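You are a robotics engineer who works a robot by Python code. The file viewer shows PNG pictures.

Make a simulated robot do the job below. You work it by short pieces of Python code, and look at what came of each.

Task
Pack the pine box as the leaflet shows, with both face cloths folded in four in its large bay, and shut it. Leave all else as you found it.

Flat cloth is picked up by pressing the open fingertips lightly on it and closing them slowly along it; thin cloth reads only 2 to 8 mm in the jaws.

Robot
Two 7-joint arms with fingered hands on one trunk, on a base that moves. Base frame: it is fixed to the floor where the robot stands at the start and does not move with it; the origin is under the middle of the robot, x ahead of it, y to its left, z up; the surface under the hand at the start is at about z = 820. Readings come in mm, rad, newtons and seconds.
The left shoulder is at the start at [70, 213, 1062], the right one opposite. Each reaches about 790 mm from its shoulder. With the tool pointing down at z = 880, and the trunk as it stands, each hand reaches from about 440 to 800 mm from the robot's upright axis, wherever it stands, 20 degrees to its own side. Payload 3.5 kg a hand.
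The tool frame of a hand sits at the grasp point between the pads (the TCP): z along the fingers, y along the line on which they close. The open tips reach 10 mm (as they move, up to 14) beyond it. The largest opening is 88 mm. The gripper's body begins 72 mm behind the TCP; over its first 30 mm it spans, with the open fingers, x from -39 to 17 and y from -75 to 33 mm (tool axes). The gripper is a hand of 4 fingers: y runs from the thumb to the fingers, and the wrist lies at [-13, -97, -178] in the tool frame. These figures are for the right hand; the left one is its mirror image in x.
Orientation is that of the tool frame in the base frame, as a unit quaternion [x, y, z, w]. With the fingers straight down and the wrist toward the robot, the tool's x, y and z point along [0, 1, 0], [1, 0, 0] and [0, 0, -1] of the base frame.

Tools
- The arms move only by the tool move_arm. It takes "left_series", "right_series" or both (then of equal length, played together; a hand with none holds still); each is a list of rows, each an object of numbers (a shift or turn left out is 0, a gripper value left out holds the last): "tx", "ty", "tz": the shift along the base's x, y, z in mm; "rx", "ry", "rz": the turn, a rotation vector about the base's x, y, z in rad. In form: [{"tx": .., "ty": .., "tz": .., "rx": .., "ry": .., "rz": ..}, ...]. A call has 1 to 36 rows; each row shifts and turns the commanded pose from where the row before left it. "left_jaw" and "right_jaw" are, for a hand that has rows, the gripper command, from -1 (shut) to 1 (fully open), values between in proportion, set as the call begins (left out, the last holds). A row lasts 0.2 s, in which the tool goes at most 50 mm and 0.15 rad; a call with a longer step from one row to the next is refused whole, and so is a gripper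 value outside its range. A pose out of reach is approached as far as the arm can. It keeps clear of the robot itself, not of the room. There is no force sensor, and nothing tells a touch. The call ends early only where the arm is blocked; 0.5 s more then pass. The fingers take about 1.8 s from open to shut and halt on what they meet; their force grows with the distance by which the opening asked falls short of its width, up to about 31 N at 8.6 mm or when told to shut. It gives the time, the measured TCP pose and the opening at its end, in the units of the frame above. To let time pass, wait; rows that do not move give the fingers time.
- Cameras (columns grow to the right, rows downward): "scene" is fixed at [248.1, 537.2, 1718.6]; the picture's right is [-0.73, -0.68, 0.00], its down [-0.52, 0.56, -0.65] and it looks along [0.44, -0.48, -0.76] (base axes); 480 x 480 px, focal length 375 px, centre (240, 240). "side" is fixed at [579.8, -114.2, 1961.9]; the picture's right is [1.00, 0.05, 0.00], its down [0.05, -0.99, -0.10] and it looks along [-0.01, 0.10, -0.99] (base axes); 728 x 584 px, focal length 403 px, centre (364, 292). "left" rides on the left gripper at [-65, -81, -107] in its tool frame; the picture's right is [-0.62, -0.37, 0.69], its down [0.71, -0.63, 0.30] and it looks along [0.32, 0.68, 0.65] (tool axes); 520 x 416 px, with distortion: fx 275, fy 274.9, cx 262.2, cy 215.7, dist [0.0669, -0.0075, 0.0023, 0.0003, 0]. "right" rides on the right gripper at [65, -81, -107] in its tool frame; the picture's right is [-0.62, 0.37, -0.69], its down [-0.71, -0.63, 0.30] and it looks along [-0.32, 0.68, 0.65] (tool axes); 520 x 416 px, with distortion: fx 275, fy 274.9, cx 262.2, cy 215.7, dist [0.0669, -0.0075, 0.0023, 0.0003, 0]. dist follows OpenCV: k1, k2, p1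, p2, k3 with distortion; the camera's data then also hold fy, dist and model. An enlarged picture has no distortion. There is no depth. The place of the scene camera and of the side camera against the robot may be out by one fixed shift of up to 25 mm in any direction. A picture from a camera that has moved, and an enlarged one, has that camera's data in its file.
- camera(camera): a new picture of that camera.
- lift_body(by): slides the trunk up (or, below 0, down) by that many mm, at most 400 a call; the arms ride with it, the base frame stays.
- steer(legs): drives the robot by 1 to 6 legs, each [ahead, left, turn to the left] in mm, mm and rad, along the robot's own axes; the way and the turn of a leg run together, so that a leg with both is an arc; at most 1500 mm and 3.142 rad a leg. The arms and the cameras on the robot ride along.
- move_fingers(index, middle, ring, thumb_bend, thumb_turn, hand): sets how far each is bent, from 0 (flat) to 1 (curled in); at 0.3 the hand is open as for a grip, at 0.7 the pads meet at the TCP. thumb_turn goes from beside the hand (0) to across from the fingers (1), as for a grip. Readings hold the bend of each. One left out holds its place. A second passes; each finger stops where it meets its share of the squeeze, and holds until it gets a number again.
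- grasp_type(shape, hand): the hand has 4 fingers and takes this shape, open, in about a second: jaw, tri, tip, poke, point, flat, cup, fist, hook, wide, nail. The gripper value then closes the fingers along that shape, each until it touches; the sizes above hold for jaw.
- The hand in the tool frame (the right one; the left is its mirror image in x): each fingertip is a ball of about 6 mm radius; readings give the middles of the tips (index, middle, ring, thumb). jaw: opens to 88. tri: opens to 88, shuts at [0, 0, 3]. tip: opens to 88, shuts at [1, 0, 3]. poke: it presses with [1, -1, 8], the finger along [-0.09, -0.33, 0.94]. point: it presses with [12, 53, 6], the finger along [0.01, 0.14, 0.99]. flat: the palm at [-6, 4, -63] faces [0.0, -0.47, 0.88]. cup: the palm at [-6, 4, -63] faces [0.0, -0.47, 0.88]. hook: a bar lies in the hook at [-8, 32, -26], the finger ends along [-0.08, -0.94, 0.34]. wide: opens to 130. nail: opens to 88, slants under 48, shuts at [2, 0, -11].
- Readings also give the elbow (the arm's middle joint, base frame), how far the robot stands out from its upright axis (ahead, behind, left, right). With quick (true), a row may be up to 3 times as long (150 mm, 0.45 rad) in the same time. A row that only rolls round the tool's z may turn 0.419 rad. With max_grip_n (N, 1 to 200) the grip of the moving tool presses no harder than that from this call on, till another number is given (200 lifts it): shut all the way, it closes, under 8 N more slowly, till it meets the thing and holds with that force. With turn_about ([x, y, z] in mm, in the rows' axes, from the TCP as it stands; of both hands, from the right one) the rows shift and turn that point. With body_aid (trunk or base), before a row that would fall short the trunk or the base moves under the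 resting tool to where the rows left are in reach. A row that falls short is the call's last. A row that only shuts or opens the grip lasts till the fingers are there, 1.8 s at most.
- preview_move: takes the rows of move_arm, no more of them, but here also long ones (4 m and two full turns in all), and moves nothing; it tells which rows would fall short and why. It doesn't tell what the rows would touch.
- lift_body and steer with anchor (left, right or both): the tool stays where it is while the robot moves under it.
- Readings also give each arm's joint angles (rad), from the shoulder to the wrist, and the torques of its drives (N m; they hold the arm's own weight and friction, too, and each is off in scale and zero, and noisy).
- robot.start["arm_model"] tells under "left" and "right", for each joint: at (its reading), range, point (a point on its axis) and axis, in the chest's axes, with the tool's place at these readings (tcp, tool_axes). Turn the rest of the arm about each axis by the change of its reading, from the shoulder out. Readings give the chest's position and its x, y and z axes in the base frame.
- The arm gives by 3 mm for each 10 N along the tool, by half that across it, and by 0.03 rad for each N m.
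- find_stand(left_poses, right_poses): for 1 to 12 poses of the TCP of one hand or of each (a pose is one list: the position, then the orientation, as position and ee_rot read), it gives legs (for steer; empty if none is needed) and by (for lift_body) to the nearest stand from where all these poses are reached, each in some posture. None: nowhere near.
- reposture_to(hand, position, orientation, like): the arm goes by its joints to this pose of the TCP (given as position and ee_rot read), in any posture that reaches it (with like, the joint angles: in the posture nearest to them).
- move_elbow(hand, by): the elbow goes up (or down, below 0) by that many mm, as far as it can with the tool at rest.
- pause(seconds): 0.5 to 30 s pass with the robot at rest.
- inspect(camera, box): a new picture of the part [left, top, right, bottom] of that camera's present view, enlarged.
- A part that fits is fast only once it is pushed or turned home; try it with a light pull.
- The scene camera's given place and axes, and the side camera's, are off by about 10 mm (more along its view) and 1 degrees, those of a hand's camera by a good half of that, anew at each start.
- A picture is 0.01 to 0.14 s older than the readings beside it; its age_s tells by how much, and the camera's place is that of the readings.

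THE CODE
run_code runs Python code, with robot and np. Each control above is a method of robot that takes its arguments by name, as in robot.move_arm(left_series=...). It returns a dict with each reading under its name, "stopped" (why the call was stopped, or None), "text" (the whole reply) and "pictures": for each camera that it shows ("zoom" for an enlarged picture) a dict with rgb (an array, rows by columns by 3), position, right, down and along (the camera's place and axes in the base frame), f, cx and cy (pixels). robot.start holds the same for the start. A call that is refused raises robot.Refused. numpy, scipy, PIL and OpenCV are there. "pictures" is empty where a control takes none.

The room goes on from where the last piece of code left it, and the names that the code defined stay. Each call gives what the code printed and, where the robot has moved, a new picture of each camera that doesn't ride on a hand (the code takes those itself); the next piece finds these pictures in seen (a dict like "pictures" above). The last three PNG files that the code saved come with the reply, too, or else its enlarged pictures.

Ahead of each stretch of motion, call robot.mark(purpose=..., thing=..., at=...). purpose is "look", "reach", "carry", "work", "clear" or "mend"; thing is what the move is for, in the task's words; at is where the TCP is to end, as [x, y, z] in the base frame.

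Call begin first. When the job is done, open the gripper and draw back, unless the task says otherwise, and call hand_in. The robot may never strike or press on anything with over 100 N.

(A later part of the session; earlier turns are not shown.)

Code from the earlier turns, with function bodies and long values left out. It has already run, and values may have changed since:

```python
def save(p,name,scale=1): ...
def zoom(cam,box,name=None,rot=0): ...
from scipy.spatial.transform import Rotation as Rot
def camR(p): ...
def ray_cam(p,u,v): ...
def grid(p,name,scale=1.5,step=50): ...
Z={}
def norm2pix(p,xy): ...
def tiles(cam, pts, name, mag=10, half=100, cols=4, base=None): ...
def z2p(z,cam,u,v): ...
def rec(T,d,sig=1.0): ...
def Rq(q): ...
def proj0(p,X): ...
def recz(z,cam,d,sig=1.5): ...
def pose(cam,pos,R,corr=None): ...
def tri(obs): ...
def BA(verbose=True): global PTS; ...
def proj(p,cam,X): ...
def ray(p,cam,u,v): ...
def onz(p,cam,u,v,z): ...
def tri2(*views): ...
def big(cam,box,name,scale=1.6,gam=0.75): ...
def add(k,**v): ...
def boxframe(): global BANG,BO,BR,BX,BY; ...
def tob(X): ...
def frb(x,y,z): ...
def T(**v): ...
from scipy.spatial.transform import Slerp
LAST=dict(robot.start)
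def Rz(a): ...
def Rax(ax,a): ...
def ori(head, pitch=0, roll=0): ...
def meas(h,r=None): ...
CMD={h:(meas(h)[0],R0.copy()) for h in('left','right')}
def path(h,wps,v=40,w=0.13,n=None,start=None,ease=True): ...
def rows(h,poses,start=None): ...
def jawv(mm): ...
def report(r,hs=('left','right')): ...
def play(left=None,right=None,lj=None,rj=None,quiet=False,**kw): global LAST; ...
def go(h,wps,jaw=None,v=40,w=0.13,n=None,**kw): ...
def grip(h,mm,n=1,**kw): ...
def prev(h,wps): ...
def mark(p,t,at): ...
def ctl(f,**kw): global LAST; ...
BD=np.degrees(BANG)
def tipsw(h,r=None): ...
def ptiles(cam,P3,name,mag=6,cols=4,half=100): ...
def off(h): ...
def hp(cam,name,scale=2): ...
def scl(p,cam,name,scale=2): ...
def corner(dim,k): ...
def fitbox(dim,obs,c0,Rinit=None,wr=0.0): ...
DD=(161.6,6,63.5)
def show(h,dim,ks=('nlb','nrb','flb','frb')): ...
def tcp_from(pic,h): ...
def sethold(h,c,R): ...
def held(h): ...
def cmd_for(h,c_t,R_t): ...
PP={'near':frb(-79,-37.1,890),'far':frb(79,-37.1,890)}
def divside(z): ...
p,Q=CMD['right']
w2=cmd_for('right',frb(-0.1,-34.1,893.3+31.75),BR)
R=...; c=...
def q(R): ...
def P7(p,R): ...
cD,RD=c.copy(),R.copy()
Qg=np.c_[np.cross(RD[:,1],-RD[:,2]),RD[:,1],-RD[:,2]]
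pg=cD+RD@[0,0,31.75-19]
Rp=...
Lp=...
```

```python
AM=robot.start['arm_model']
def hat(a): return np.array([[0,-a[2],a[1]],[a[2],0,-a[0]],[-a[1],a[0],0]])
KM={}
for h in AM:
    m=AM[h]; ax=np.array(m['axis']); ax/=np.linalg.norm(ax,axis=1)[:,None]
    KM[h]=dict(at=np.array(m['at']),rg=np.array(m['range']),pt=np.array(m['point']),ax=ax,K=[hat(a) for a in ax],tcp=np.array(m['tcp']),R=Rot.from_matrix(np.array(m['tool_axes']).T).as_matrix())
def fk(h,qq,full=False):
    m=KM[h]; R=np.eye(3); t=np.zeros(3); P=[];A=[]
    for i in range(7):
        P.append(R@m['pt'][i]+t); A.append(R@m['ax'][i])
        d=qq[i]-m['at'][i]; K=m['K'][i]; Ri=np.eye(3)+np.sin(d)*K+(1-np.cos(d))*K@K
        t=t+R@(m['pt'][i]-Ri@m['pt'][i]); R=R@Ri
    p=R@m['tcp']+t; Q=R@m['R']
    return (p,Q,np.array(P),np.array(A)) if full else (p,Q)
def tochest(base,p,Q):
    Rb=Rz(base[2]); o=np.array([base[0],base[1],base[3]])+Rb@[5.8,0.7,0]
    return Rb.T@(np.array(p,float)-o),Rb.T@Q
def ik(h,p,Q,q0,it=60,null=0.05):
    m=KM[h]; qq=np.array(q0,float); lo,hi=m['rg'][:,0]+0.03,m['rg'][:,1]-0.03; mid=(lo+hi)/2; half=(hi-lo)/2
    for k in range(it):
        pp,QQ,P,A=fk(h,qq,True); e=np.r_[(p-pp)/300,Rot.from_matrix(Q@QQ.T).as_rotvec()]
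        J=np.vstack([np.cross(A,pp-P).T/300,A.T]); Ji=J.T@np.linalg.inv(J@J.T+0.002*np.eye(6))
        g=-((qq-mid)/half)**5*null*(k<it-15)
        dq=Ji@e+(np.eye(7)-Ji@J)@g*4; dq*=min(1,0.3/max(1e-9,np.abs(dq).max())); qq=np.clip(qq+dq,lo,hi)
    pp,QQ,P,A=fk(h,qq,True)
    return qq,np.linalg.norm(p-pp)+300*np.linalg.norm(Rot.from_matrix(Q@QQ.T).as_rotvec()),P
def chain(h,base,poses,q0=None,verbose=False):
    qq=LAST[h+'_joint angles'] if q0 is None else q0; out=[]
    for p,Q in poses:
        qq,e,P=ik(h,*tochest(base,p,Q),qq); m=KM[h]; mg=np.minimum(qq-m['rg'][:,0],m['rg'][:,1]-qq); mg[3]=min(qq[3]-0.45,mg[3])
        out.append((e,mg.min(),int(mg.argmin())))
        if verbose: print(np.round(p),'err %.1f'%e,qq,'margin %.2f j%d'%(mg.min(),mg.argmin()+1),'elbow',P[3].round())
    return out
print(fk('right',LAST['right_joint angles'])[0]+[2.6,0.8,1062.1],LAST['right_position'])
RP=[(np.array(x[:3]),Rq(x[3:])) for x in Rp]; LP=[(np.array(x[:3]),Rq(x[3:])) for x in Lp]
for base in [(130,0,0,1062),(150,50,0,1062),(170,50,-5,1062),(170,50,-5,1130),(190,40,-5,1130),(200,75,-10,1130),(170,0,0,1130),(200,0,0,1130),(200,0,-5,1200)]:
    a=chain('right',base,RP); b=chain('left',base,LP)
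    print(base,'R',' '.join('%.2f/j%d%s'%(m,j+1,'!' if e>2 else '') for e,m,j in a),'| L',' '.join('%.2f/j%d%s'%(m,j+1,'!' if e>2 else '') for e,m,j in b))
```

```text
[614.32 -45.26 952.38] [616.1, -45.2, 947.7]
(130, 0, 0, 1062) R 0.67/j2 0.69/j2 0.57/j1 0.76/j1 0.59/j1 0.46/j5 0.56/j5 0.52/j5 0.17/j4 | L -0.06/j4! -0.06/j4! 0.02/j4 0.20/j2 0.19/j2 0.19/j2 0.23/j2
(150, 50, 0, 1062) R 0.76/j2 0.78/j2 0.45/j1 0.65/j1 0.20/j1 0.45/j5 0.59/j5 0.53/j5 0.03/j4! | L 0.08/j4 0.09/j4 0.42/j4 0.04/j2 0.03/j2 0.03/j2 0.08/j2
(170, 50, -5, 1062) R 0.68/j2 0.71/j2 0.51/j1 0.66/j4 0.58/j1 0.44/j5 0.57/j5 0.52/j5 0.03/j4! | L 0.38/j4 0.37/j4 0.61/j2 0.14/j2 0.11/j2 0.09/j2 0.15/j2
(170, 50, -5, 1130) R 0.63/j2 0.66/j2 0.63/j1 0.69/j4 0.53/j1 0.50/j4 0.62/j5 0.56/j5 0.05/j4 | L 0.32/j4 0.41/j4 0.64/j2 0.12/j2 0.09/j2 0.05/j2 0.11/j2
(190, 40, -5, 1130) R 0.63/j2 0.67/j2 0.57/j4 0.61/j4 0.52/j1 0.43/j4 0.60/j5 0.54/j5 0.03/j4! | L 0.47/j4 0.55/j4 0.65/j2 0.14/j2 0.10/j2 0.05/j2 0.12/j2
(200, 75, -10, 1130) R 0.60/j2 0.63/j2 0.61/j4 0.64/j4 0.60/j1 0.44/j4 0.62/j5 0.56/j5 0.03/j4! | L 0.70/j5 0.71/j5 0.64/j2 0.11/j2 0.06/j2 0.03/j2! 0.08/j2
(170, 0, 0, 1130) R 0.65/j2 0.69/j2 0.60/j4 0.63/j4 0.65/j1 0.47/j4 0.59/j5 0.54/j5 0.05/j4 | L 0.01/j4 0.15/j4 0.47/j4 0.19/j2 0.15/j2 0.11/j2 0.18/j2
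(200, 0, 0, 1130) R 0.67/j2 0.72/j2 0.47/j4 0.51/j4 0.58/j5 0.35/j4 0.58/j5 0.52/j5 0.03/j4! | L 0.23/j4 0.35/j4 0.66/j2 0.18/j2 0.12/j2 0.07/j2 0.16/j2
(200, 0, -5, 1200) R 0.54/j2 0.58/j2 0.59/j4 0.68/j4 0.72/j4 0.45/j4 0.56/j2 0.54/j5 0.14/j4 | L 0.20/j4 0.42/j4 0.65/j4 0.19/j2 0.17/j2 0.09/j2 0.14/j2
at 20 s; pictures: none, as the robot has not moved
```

```python
mark('mend','divider',pg)
r=ctl('steer',legs=[[160,45,-0.084]],anchor='right')
print(r['text'])
```

```text
time: 24.2
left_position: [594.8, 541.1, 1069.1]
left_ee_rot: [0.735, 0.678, -0.001, 0.0]
left_opening: 87.8
left_shape: jaw
left_bend: [0.3, 0.3, 0.3, 0.3, 0.97]
left_fingertips: [[-5.1, 49.3, 1.6], [9.3, 50.0, 3.5], [22.5, 49.2, 0.0], [-0.1, -49.9, 1.1]]
left_joint angles: [2.765, 0.283, -1.323, 1.517, -1.183, -0.543, -0.271]
left_joint torques: [6.43, -8.71, -1.88, -5.0, -0.2, 0.54, 0.02]
left_elbow: [370.2, 344.5, 1313.9]
right_position: [620.0, -44.9, 949.1]
right_ee_rot: [0.022, 1.0, -0.006, 0.002]
right_opening: 2.1
right_shape: fingers
right_bend: [0.7, 0.69, 1.0, 0.68, 1.0]
right_fingertips: [[5.2, 6.0, 3.1], [-10.7, 7.4, 3.2], [-21.1, -3.9, -55.1], [-1.0, -9.8, 2.7]]
right_joint angles: [2.498, 0.295, 0.464, 1.782, -0.171, -0.716, -1.29]
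right_joint torques: [11.18, -0.19, 3.71, -3.84, -0.79, 0.22, 0.09]
right_elbow: [402.6, -267.0, 1275.0]
trunk travel left (down, up): [-625.0, 215.0]
robot x, y, heading: [168.0, 38.5, -0.081]
stands out: [524.0, 265.0, 593.0, 353.0]
chest position: [167.6, 38.5, 1061.1]
chest axes: [[0.9966, -0.0825, -0.0028], [0.0825, 0.9966, -0.0009], [0.0028, 0.0007, 1.0]]
at 24 s; pictures: scene, side
```

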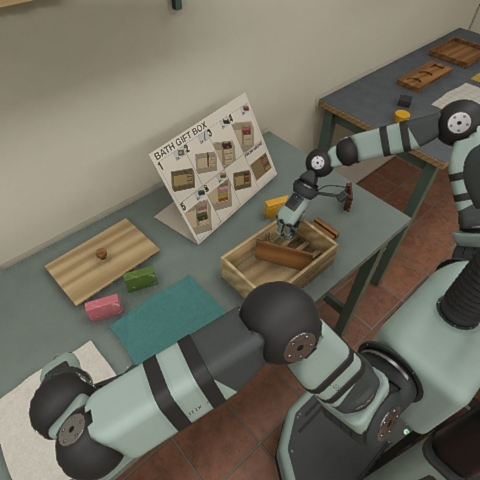

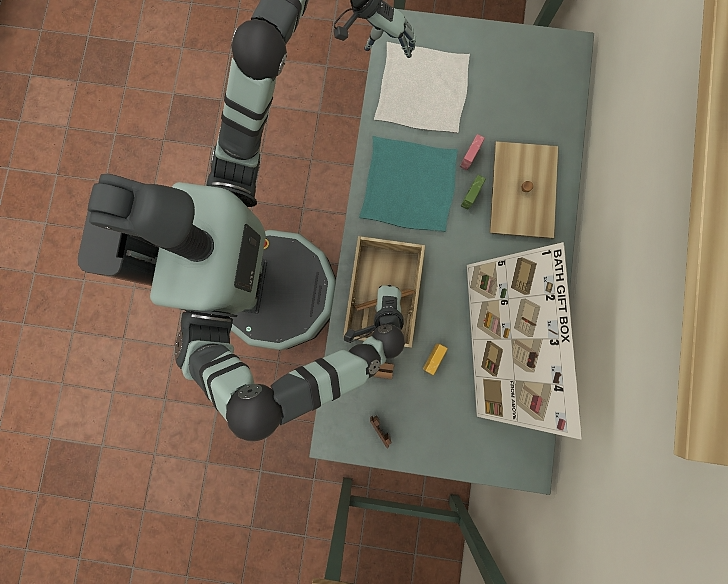

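```python
def resync(h):
    CMD[h]=meas(h)
resync('left'); resync('right')
Z['r6']=hp('right','a.png')
P3={k:PTS[k] for k in['box_nl','wh_nr','wh_fr','te_nl']}; P3.update(g_fl=frb(79.25,-28.37,886.4),g_fr=frb(79.2,-39.7,886.3),g_nl=frb(-79.3,-28.3,886.3),g_nr=frb(-79.3,-39.7,886.3))
tw=tipsw('right'); P3.update(i=tw[0],m=tw[1],div_nrt=cD+RD@corner(DD,'nrt'))
T8=ptiles('right',P3,'b.png')
Z['l6']=hp('left','c.png')
```

```text
at 24 s; pictures: a.png, b.png, c.png
```

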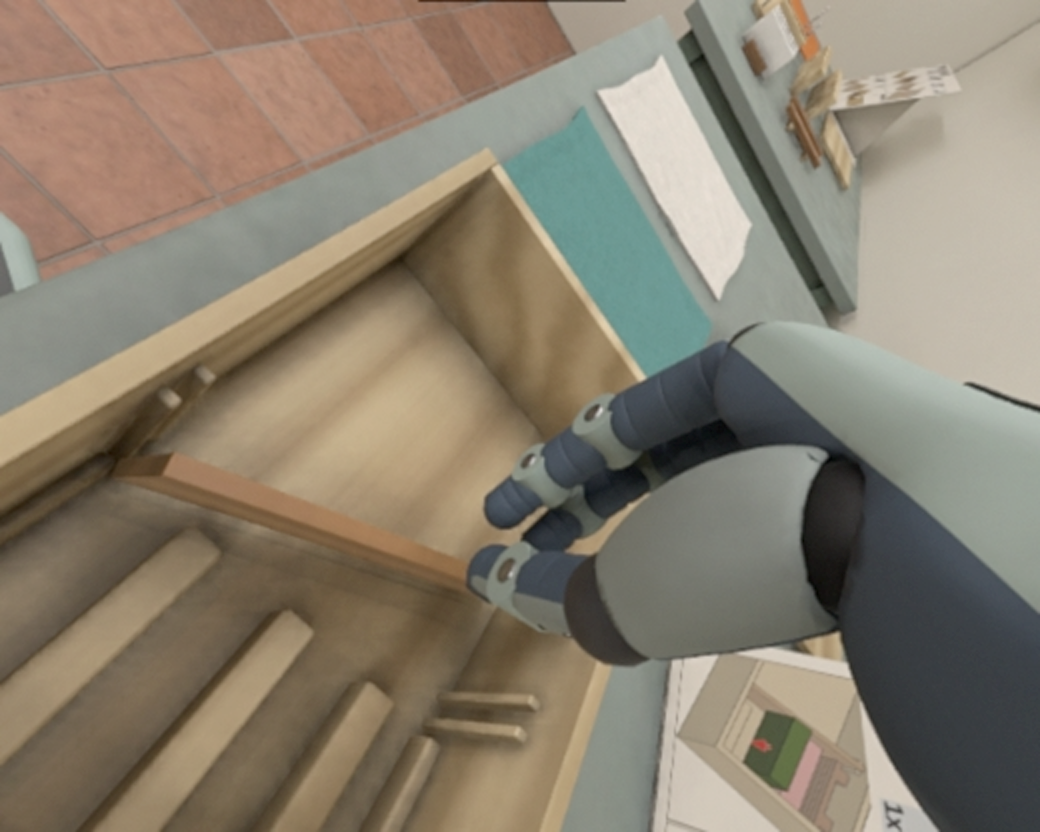

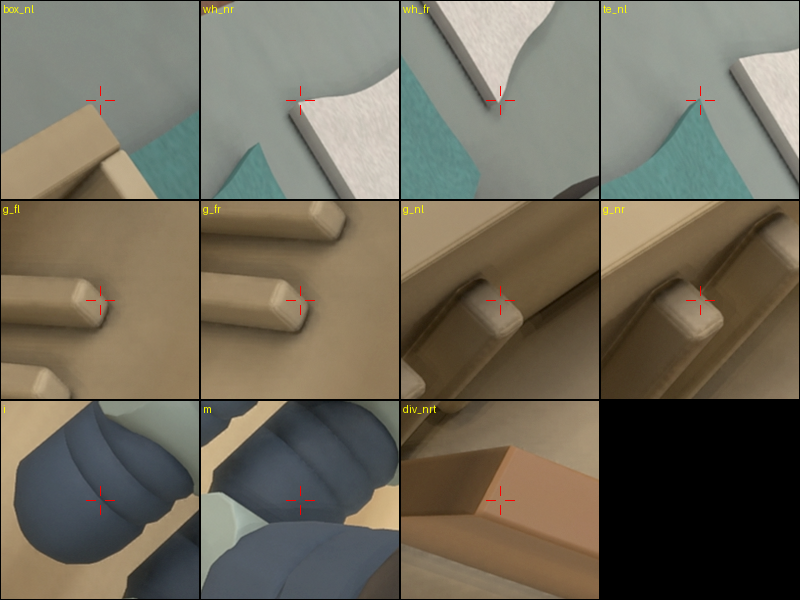

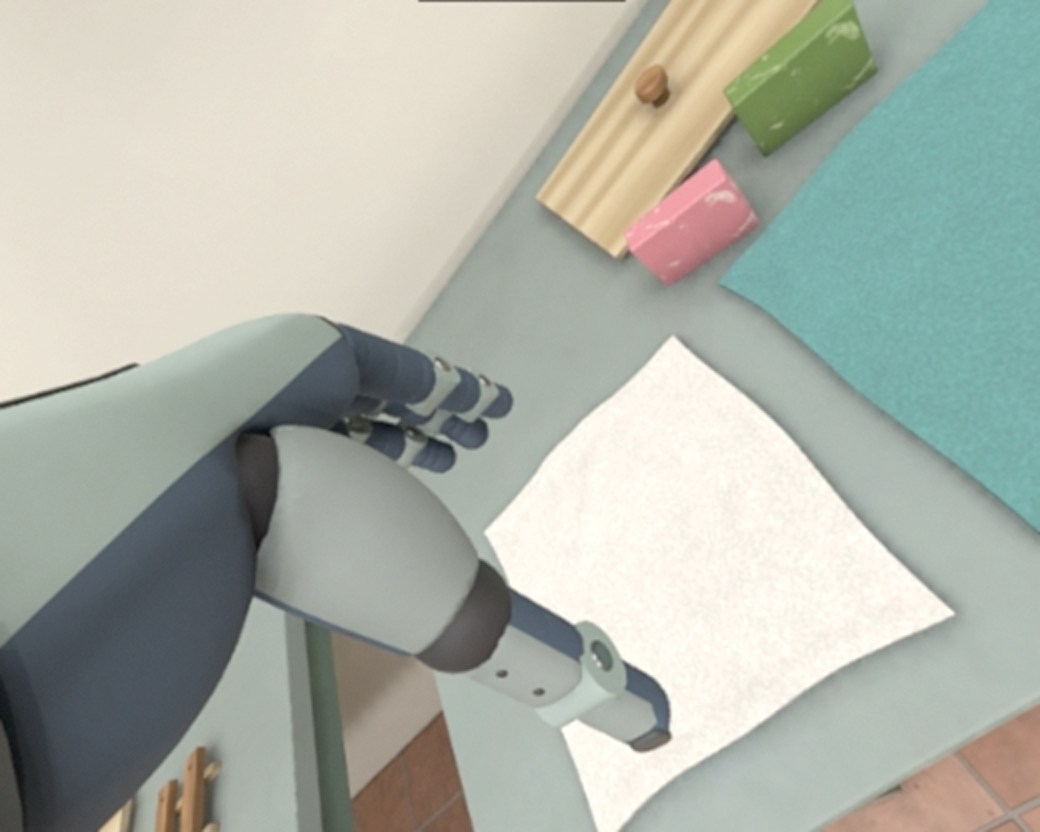

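```python
mark('mend','divider',pg)
r=ctl('move_fingers',hand='right',index=0.55,middle=0.55,ring=0.55,thumb_bend=0.55)
pg=cD+RD@[-4,0,31.75-20]
go('right',[(pg+RD@[0,0,48],Qg),(pg,Qg)],v=22,w=0.1,max_grip_n=200)
Z['r6']=hp('right','a.png')
Z['c5']=big('scene',[250,195,340,285],'b.png',2)
```

```text
right t 27.5 pos [619.1 -35.  878.8] err [-1.53  0.74 -0.4 ] roterr [0.19 0.01 0.09] open 30.5 stopped None
   tips [[4.8, 21.8, 3.1], [-9.1, 22.8, 3.8], [-23.1, 20.0, -1.8], [-1.7, -23.2, 3.3]] bend [0.55, 0.55, 0.59, 0.56, 1.0] q [2.101, 0.288, 0.506, 1.475, -0.407, -1.038, -1.51]
at 27 s; pictures: scene, side, a.png, b.png
```

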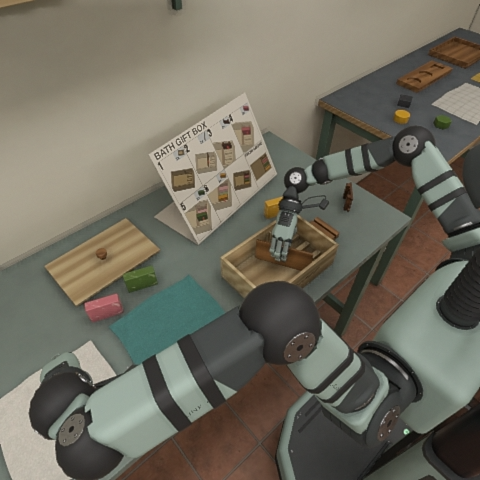

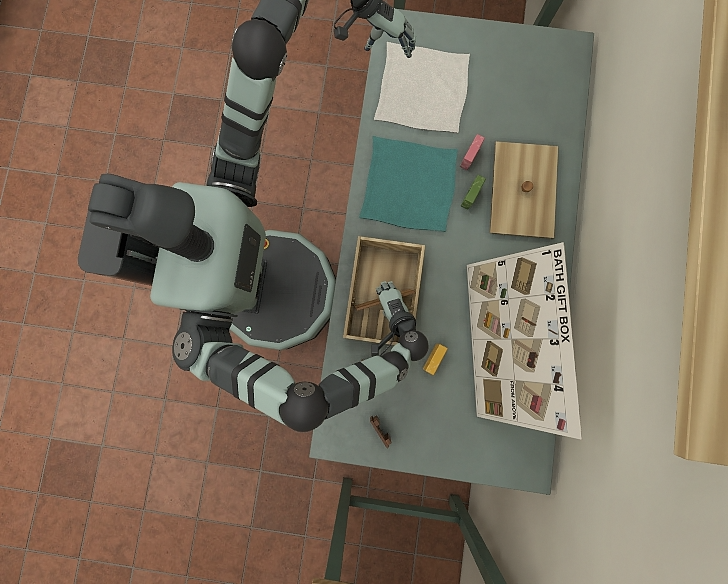

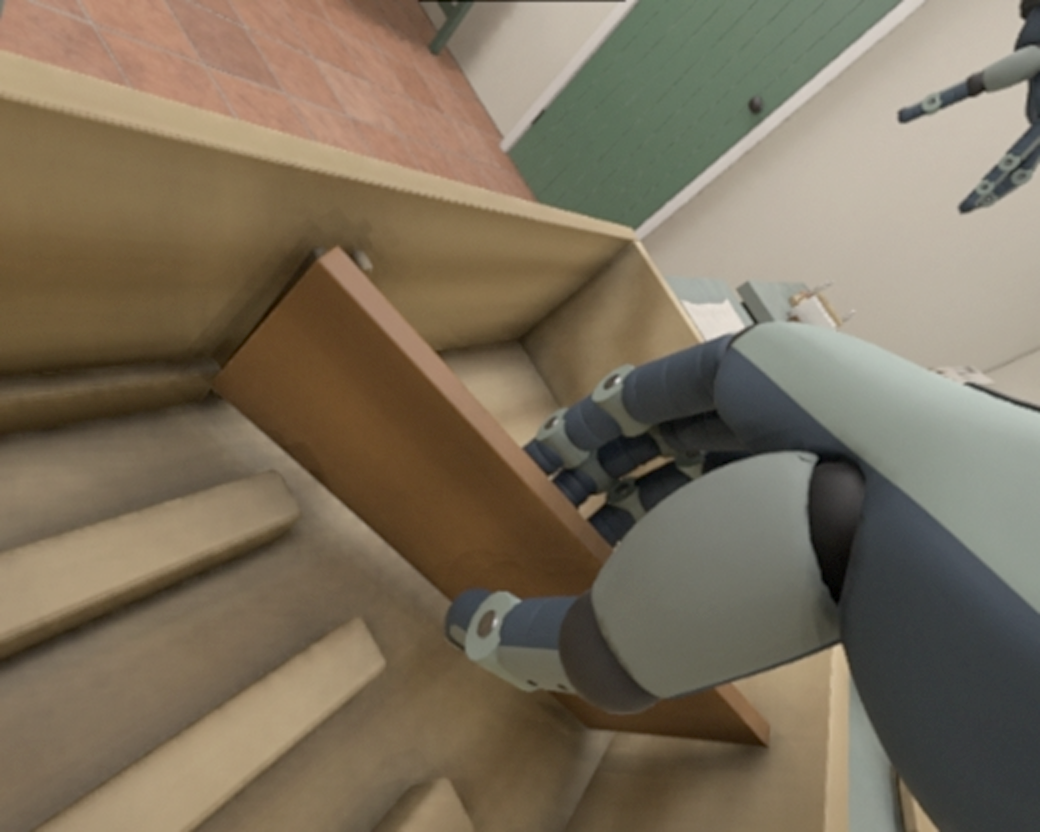

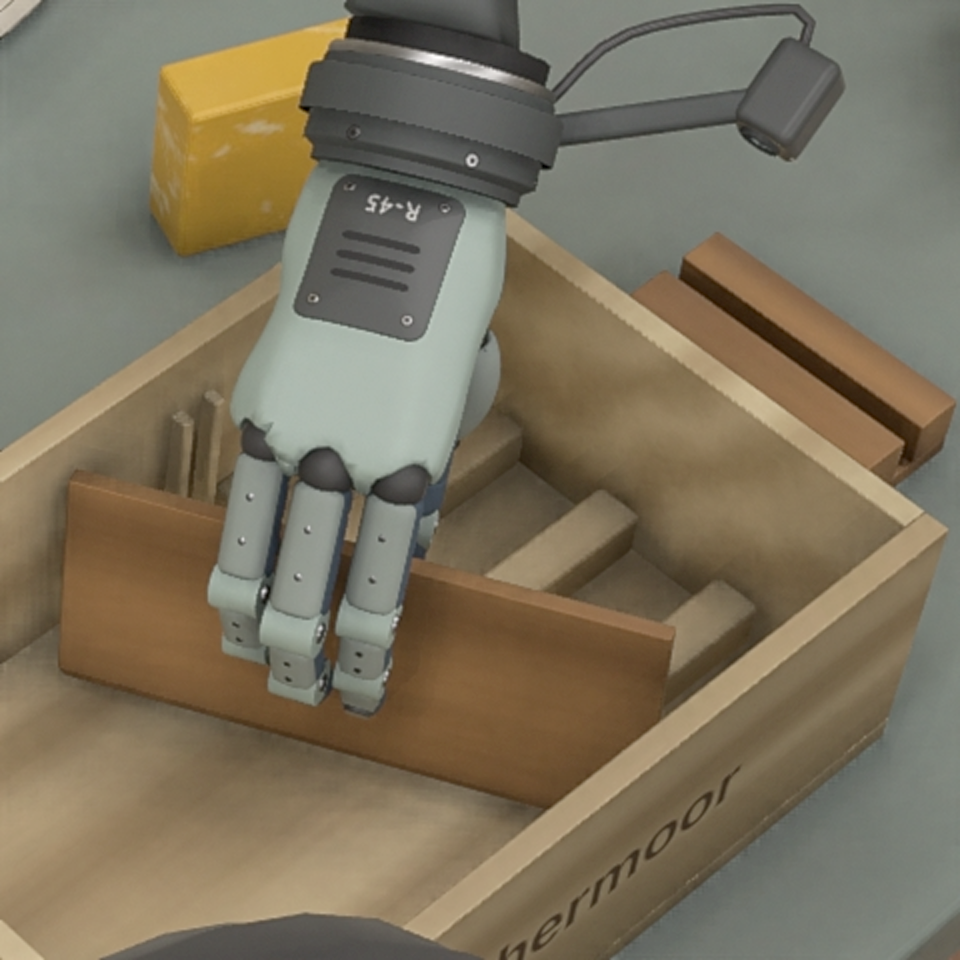

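```python
r=ctl('move_fingers',hand='right',index=0.705,middle=0.695,ring=0.705,thumb_bend=0.71); report(r,['right'])
Z['r6']=hp('right','a.png')
Z['c5']=big('scene',[250,195,340,285],'b.png',2)
```

```text
right t 28.8 pos [619.3 -35.2 879.3] err [-1.33  0.54  0.1 ] roterr [0.19 0.01 0.09] open 0.5 stopped None
   tips [[4.5, 5.5, 2.6], [-9.7, 6.2, 3.0], [-23.4, 5.7, -0.3], [0.0, -7.7, 3.9]] bend [0.69, 0.7, 0.71, 0.7, 1.0] q [2.101, 0.288, 0.506, 1.475, -0.405, -1.038, -1.51]
at 29 s; pictures: scene, side, a.png, b.png
```

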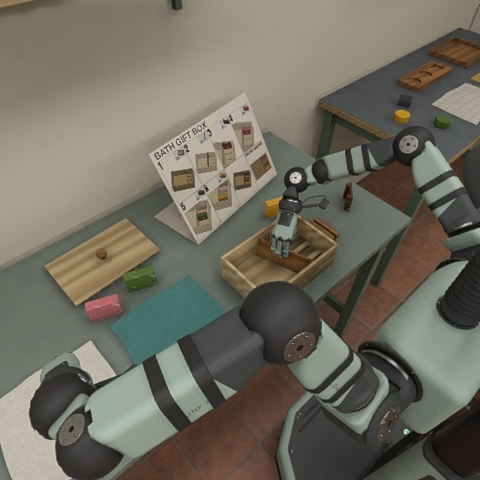

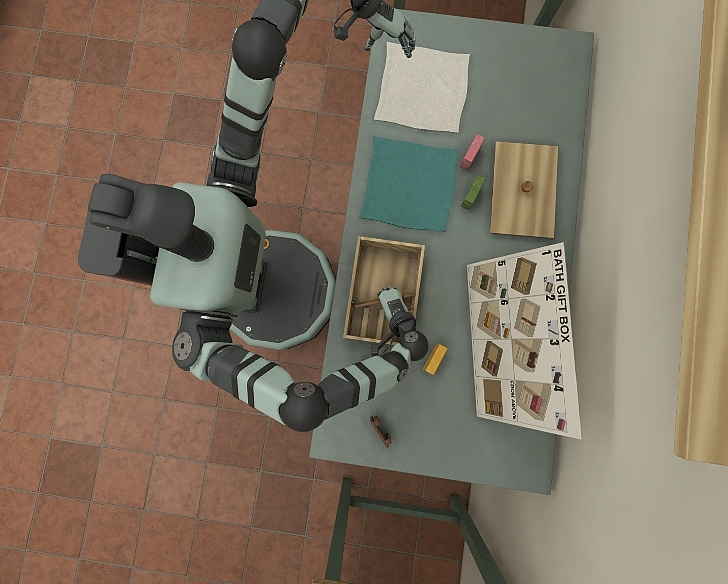

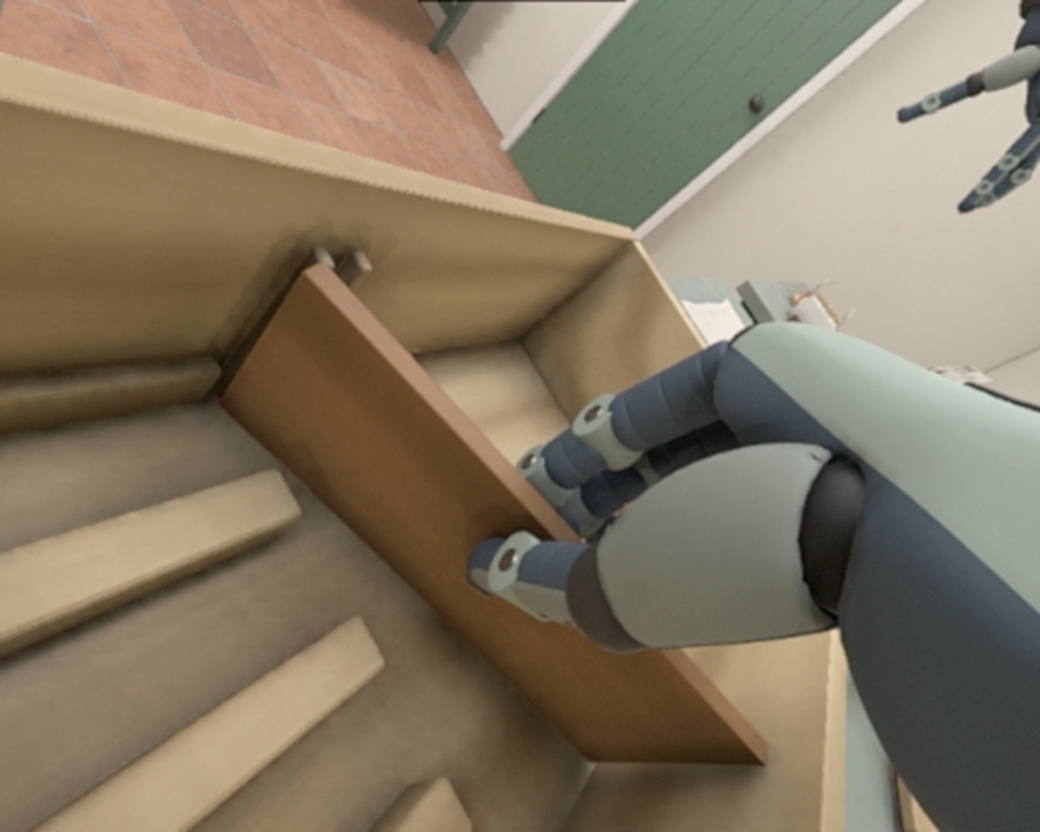

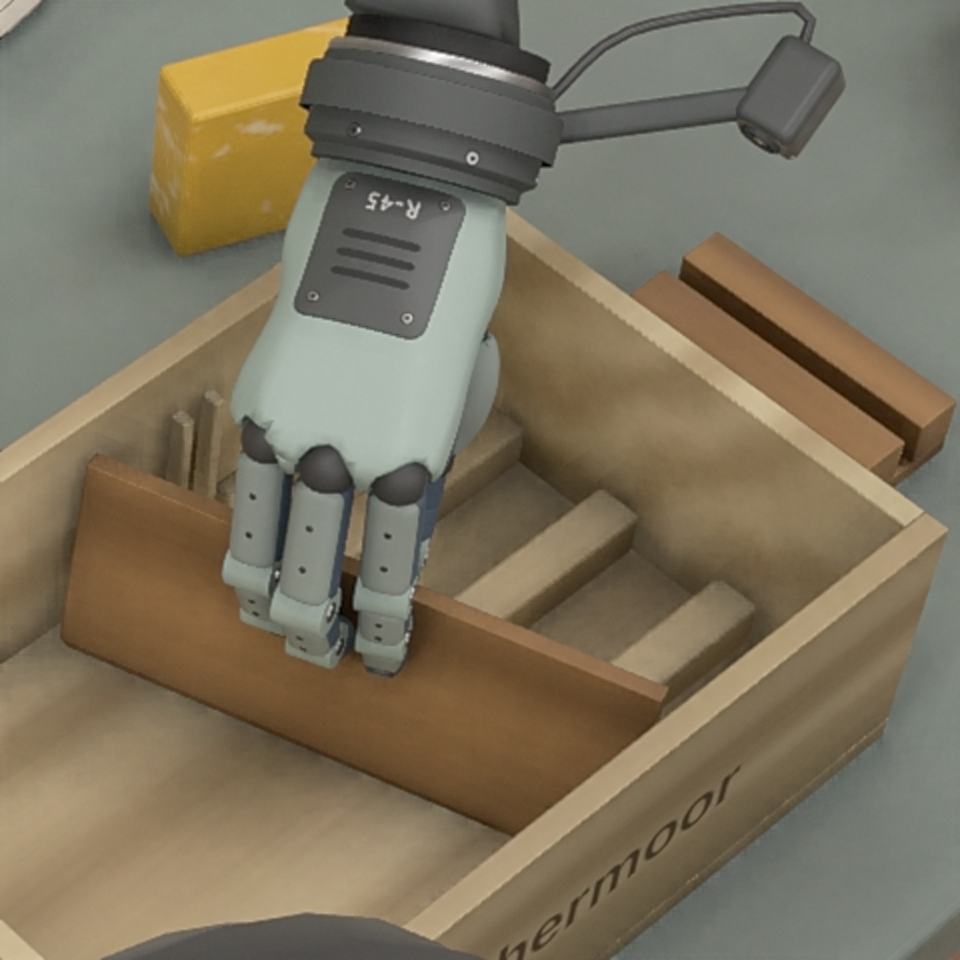

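```python
Z['s6']=big('side',[335,270,435,350],'a.png',1.6)
c2_,R2_=fitbox(DD,dict(r6=dict(nrt=(304,269),nlt=(321,260),nrb=(220,400),frb=(591,762),frt=(764,765)),c5=dict(flt=(89,463),frt=(99,452),nlt=(660,703),nrt=(668,689),flb=(61,636))),frb(0,-20,860))
print([(k,tob(c2_+R2_@corner(DD,k)).round(1).tolist()) for k in('nlb','nrb','flb','frb','nlt','flt')])
```

```text
centre [623.18 -32.09 860.9 ] box [  3.16 -18.79 860.9 ] rot(box axes,deg) [ 9.82  1.45 19.49] res [0.07 0.48 0.52 0.32 1.07 0.29 0.25 0.04 0.06 0.65]
[('nlb', [-75.7, -37.8, 829.8]), ('nrb', [-73.7, -43.4, 828.8]), ('flb', [76.6, 16.2, 830.5]), ('frb', [78.6, 10.6, 829.4]), ('nlt', [-72.3, -48.2, 892.4]), ('flt', [80.0, 5.8, 893.0])]
at 29 s; pictures: a.png
```

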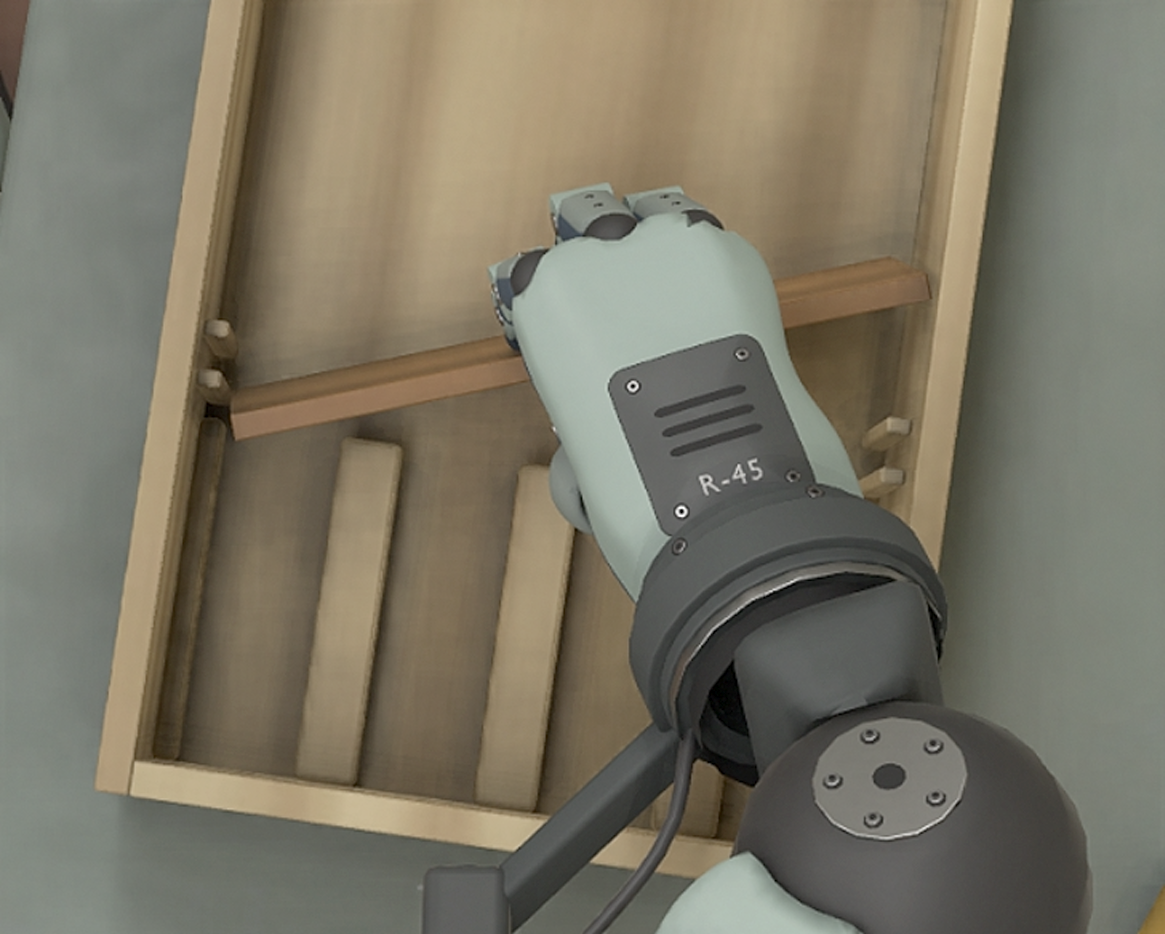

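```python
c,R=fitbox(DD,dict(s6=dict(nlt=(231,411),nrt=(236,439),flt=(924,271),frt=(931,298),nlb=(231,393),flb=(888,257)),c5=dict(flt=(89,463),frt=(99,452),nlt=(660,703),nrt=(668,689),flb=(61,636))),frb(0,-20,860))
sethold('right',c,R); cb=tob(c)
Ru=BR@Rz(19.5)
Rh=Slerp([0,1],Rot.from_matrix([R,Ru]))(0.4).as_matrix()
wp=[cmd_for('right',frb(cb[0]-1,cb[1],cb[2]+15),Rh),cmd_for('right',frb(1.2,cb[1]-1,895),Ru),cmd_for('right',frb(0.8,cb[1]-3,929),Ru),cmd_for('right',frb(0,-28,930),BR@Rz(9)),cmd_for('right',frb(0,-34.1,896.5+31.75),BR)]
mark('mend','divider',wp[-1][0])
go('right',wp,v=18,w=0.08)
Z['s6']=big('side',[335,270,435,350],'a.png',1.6)
Z['c5']=big('scene',[250,195,340,285],'b.png',2)
Z['r6']=hp('right','c.png')
```

```text
centre [622.96 -31.89 861.91] box [  2.92 -18.61 861.91] rot(box axes,deg) [ 8.56  1.26 19.62] res [0.43 0.18 0.16 0.38 0.79 0.25 0.33 0.15 0.1  0.15 0.26]
right t 31.4 pos [614.7 -47.  944.5] err [-0.85  0.31 -1.32] roterr [0.11 0.23 0.09] open 0.5 stopped None
   tips [[5.3, 8.0, 3.9], [-9.8, 7.3, 1.9], [-22.5, 6.0, -0.2], [0.2, -6.7, 2.0]] bend [0.67, 0.7, 0.7, 0.69, 1.0] q [2.414, 0.328, 0.469, 1.703, -0.25, -0.846, -1.251]
at 31 s; pictures: scene, side, a.png, b.png, c.png
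```

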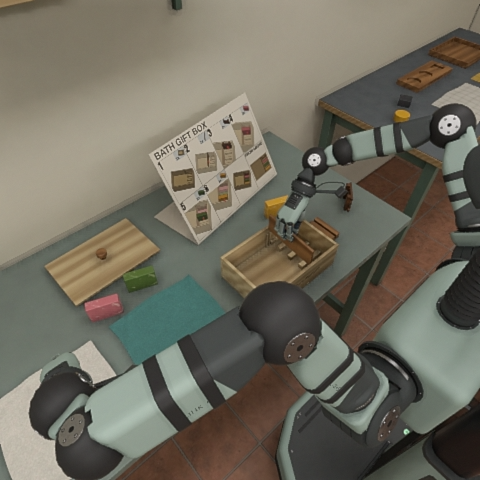

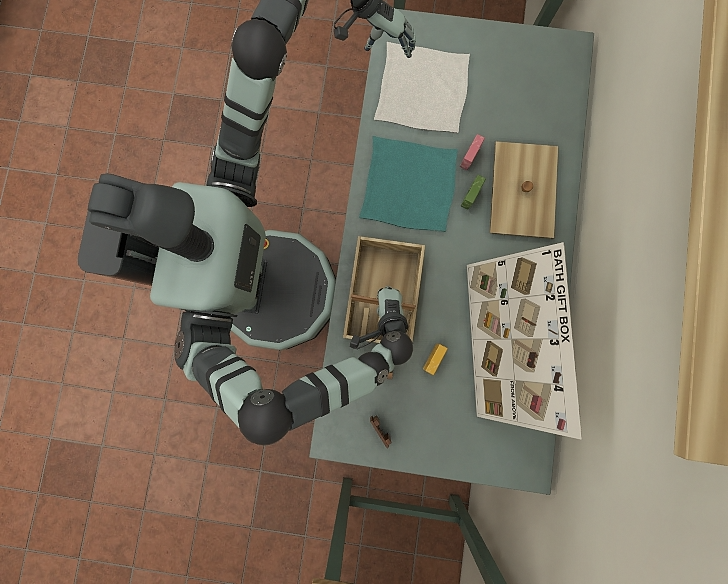

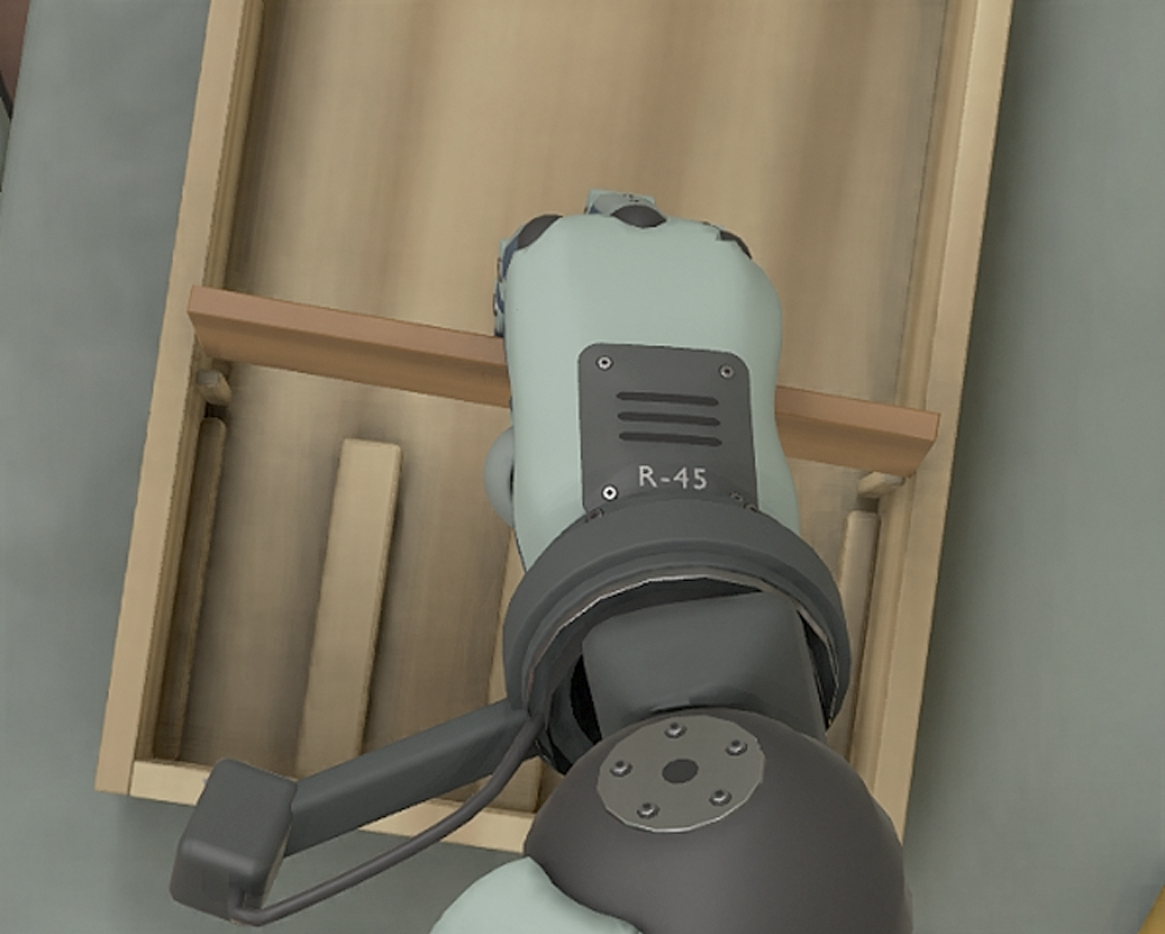

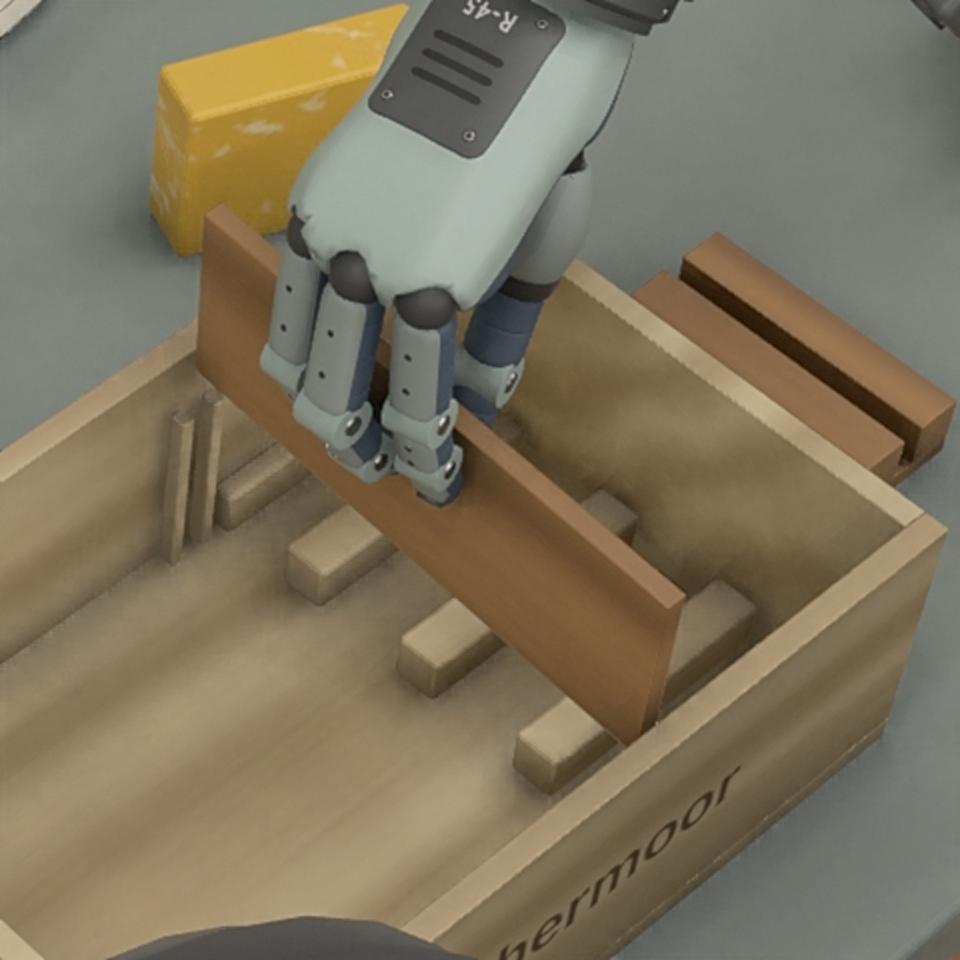

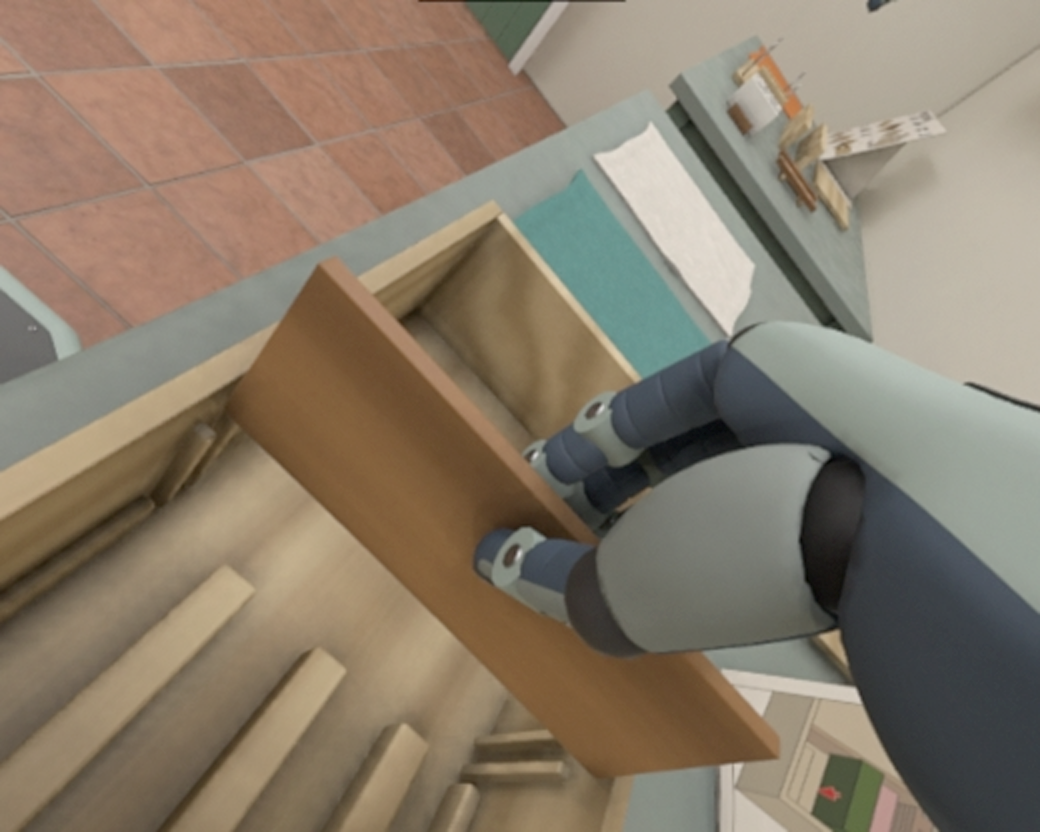

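```python
c,R=fitbox(DD,dict(s6=dict(nlt=(192,286),nrt=(188,313),flt=(939,413),frt=(935,441),nrb=(208,356),frb=(909,478)),c5=dict(flt=(205,214),frt=(221,203),nlt=(669,610),nrt=(685,598),flb=(194,365))),frb(0,-33,928))
sethold('right',c,R); show('right',DD)
w2=cmd_for('right',frb(0,-34.1,893+31.75),BR)
play(right=[w2,w2])
Z['s6']=big('side',[335,270,435,350],'a.png',1.6)
Z['c5']=big('scene',[250,195,340,285],'b.png',2)
ptiles('side',PP,'c.png',mag=24,half=200,cols=2);
```

```text
centre [619.04 -45.94 928.73] box [  0.18 -32.94 928.73] rot(box axes,deg) [-3.94 -2.17 -1.81] res [0.18 0.05 0.14 0.26 0.28 0.43 0.12 0.51 0.42 0.27 0.66]
held centre [  0.18 -32.94 928.73] rot [-3.94 -2.17 -1.81] [[-79.3, -29.7, 893.7], [-79.5, -35.7, 894.1], [82.1, -34.6, 900.0], [82.0, -40.6, 900.4]]
right t 32.3 pos [615.7 -49.8 940.1] err [-0.18 -0.02 -1.7 ] roterr [ 0.02 -0.16  0.17] open 0.5 stopped None
   tips [[5.3, 8.0, 3.9], [-9.8, 7.3, 1.9], [-22.5, 6.0, -0.2], [0.2, -6.7, 2.0]] bend [0.67, 0.7, 0.7, 0.69, 1.0] q [2.354, 0.374, 0.48, 1.67, -0.297, -0.89, -1.271]
at 32 s; pictures: scene, side, a.png, b.png, c.png
```

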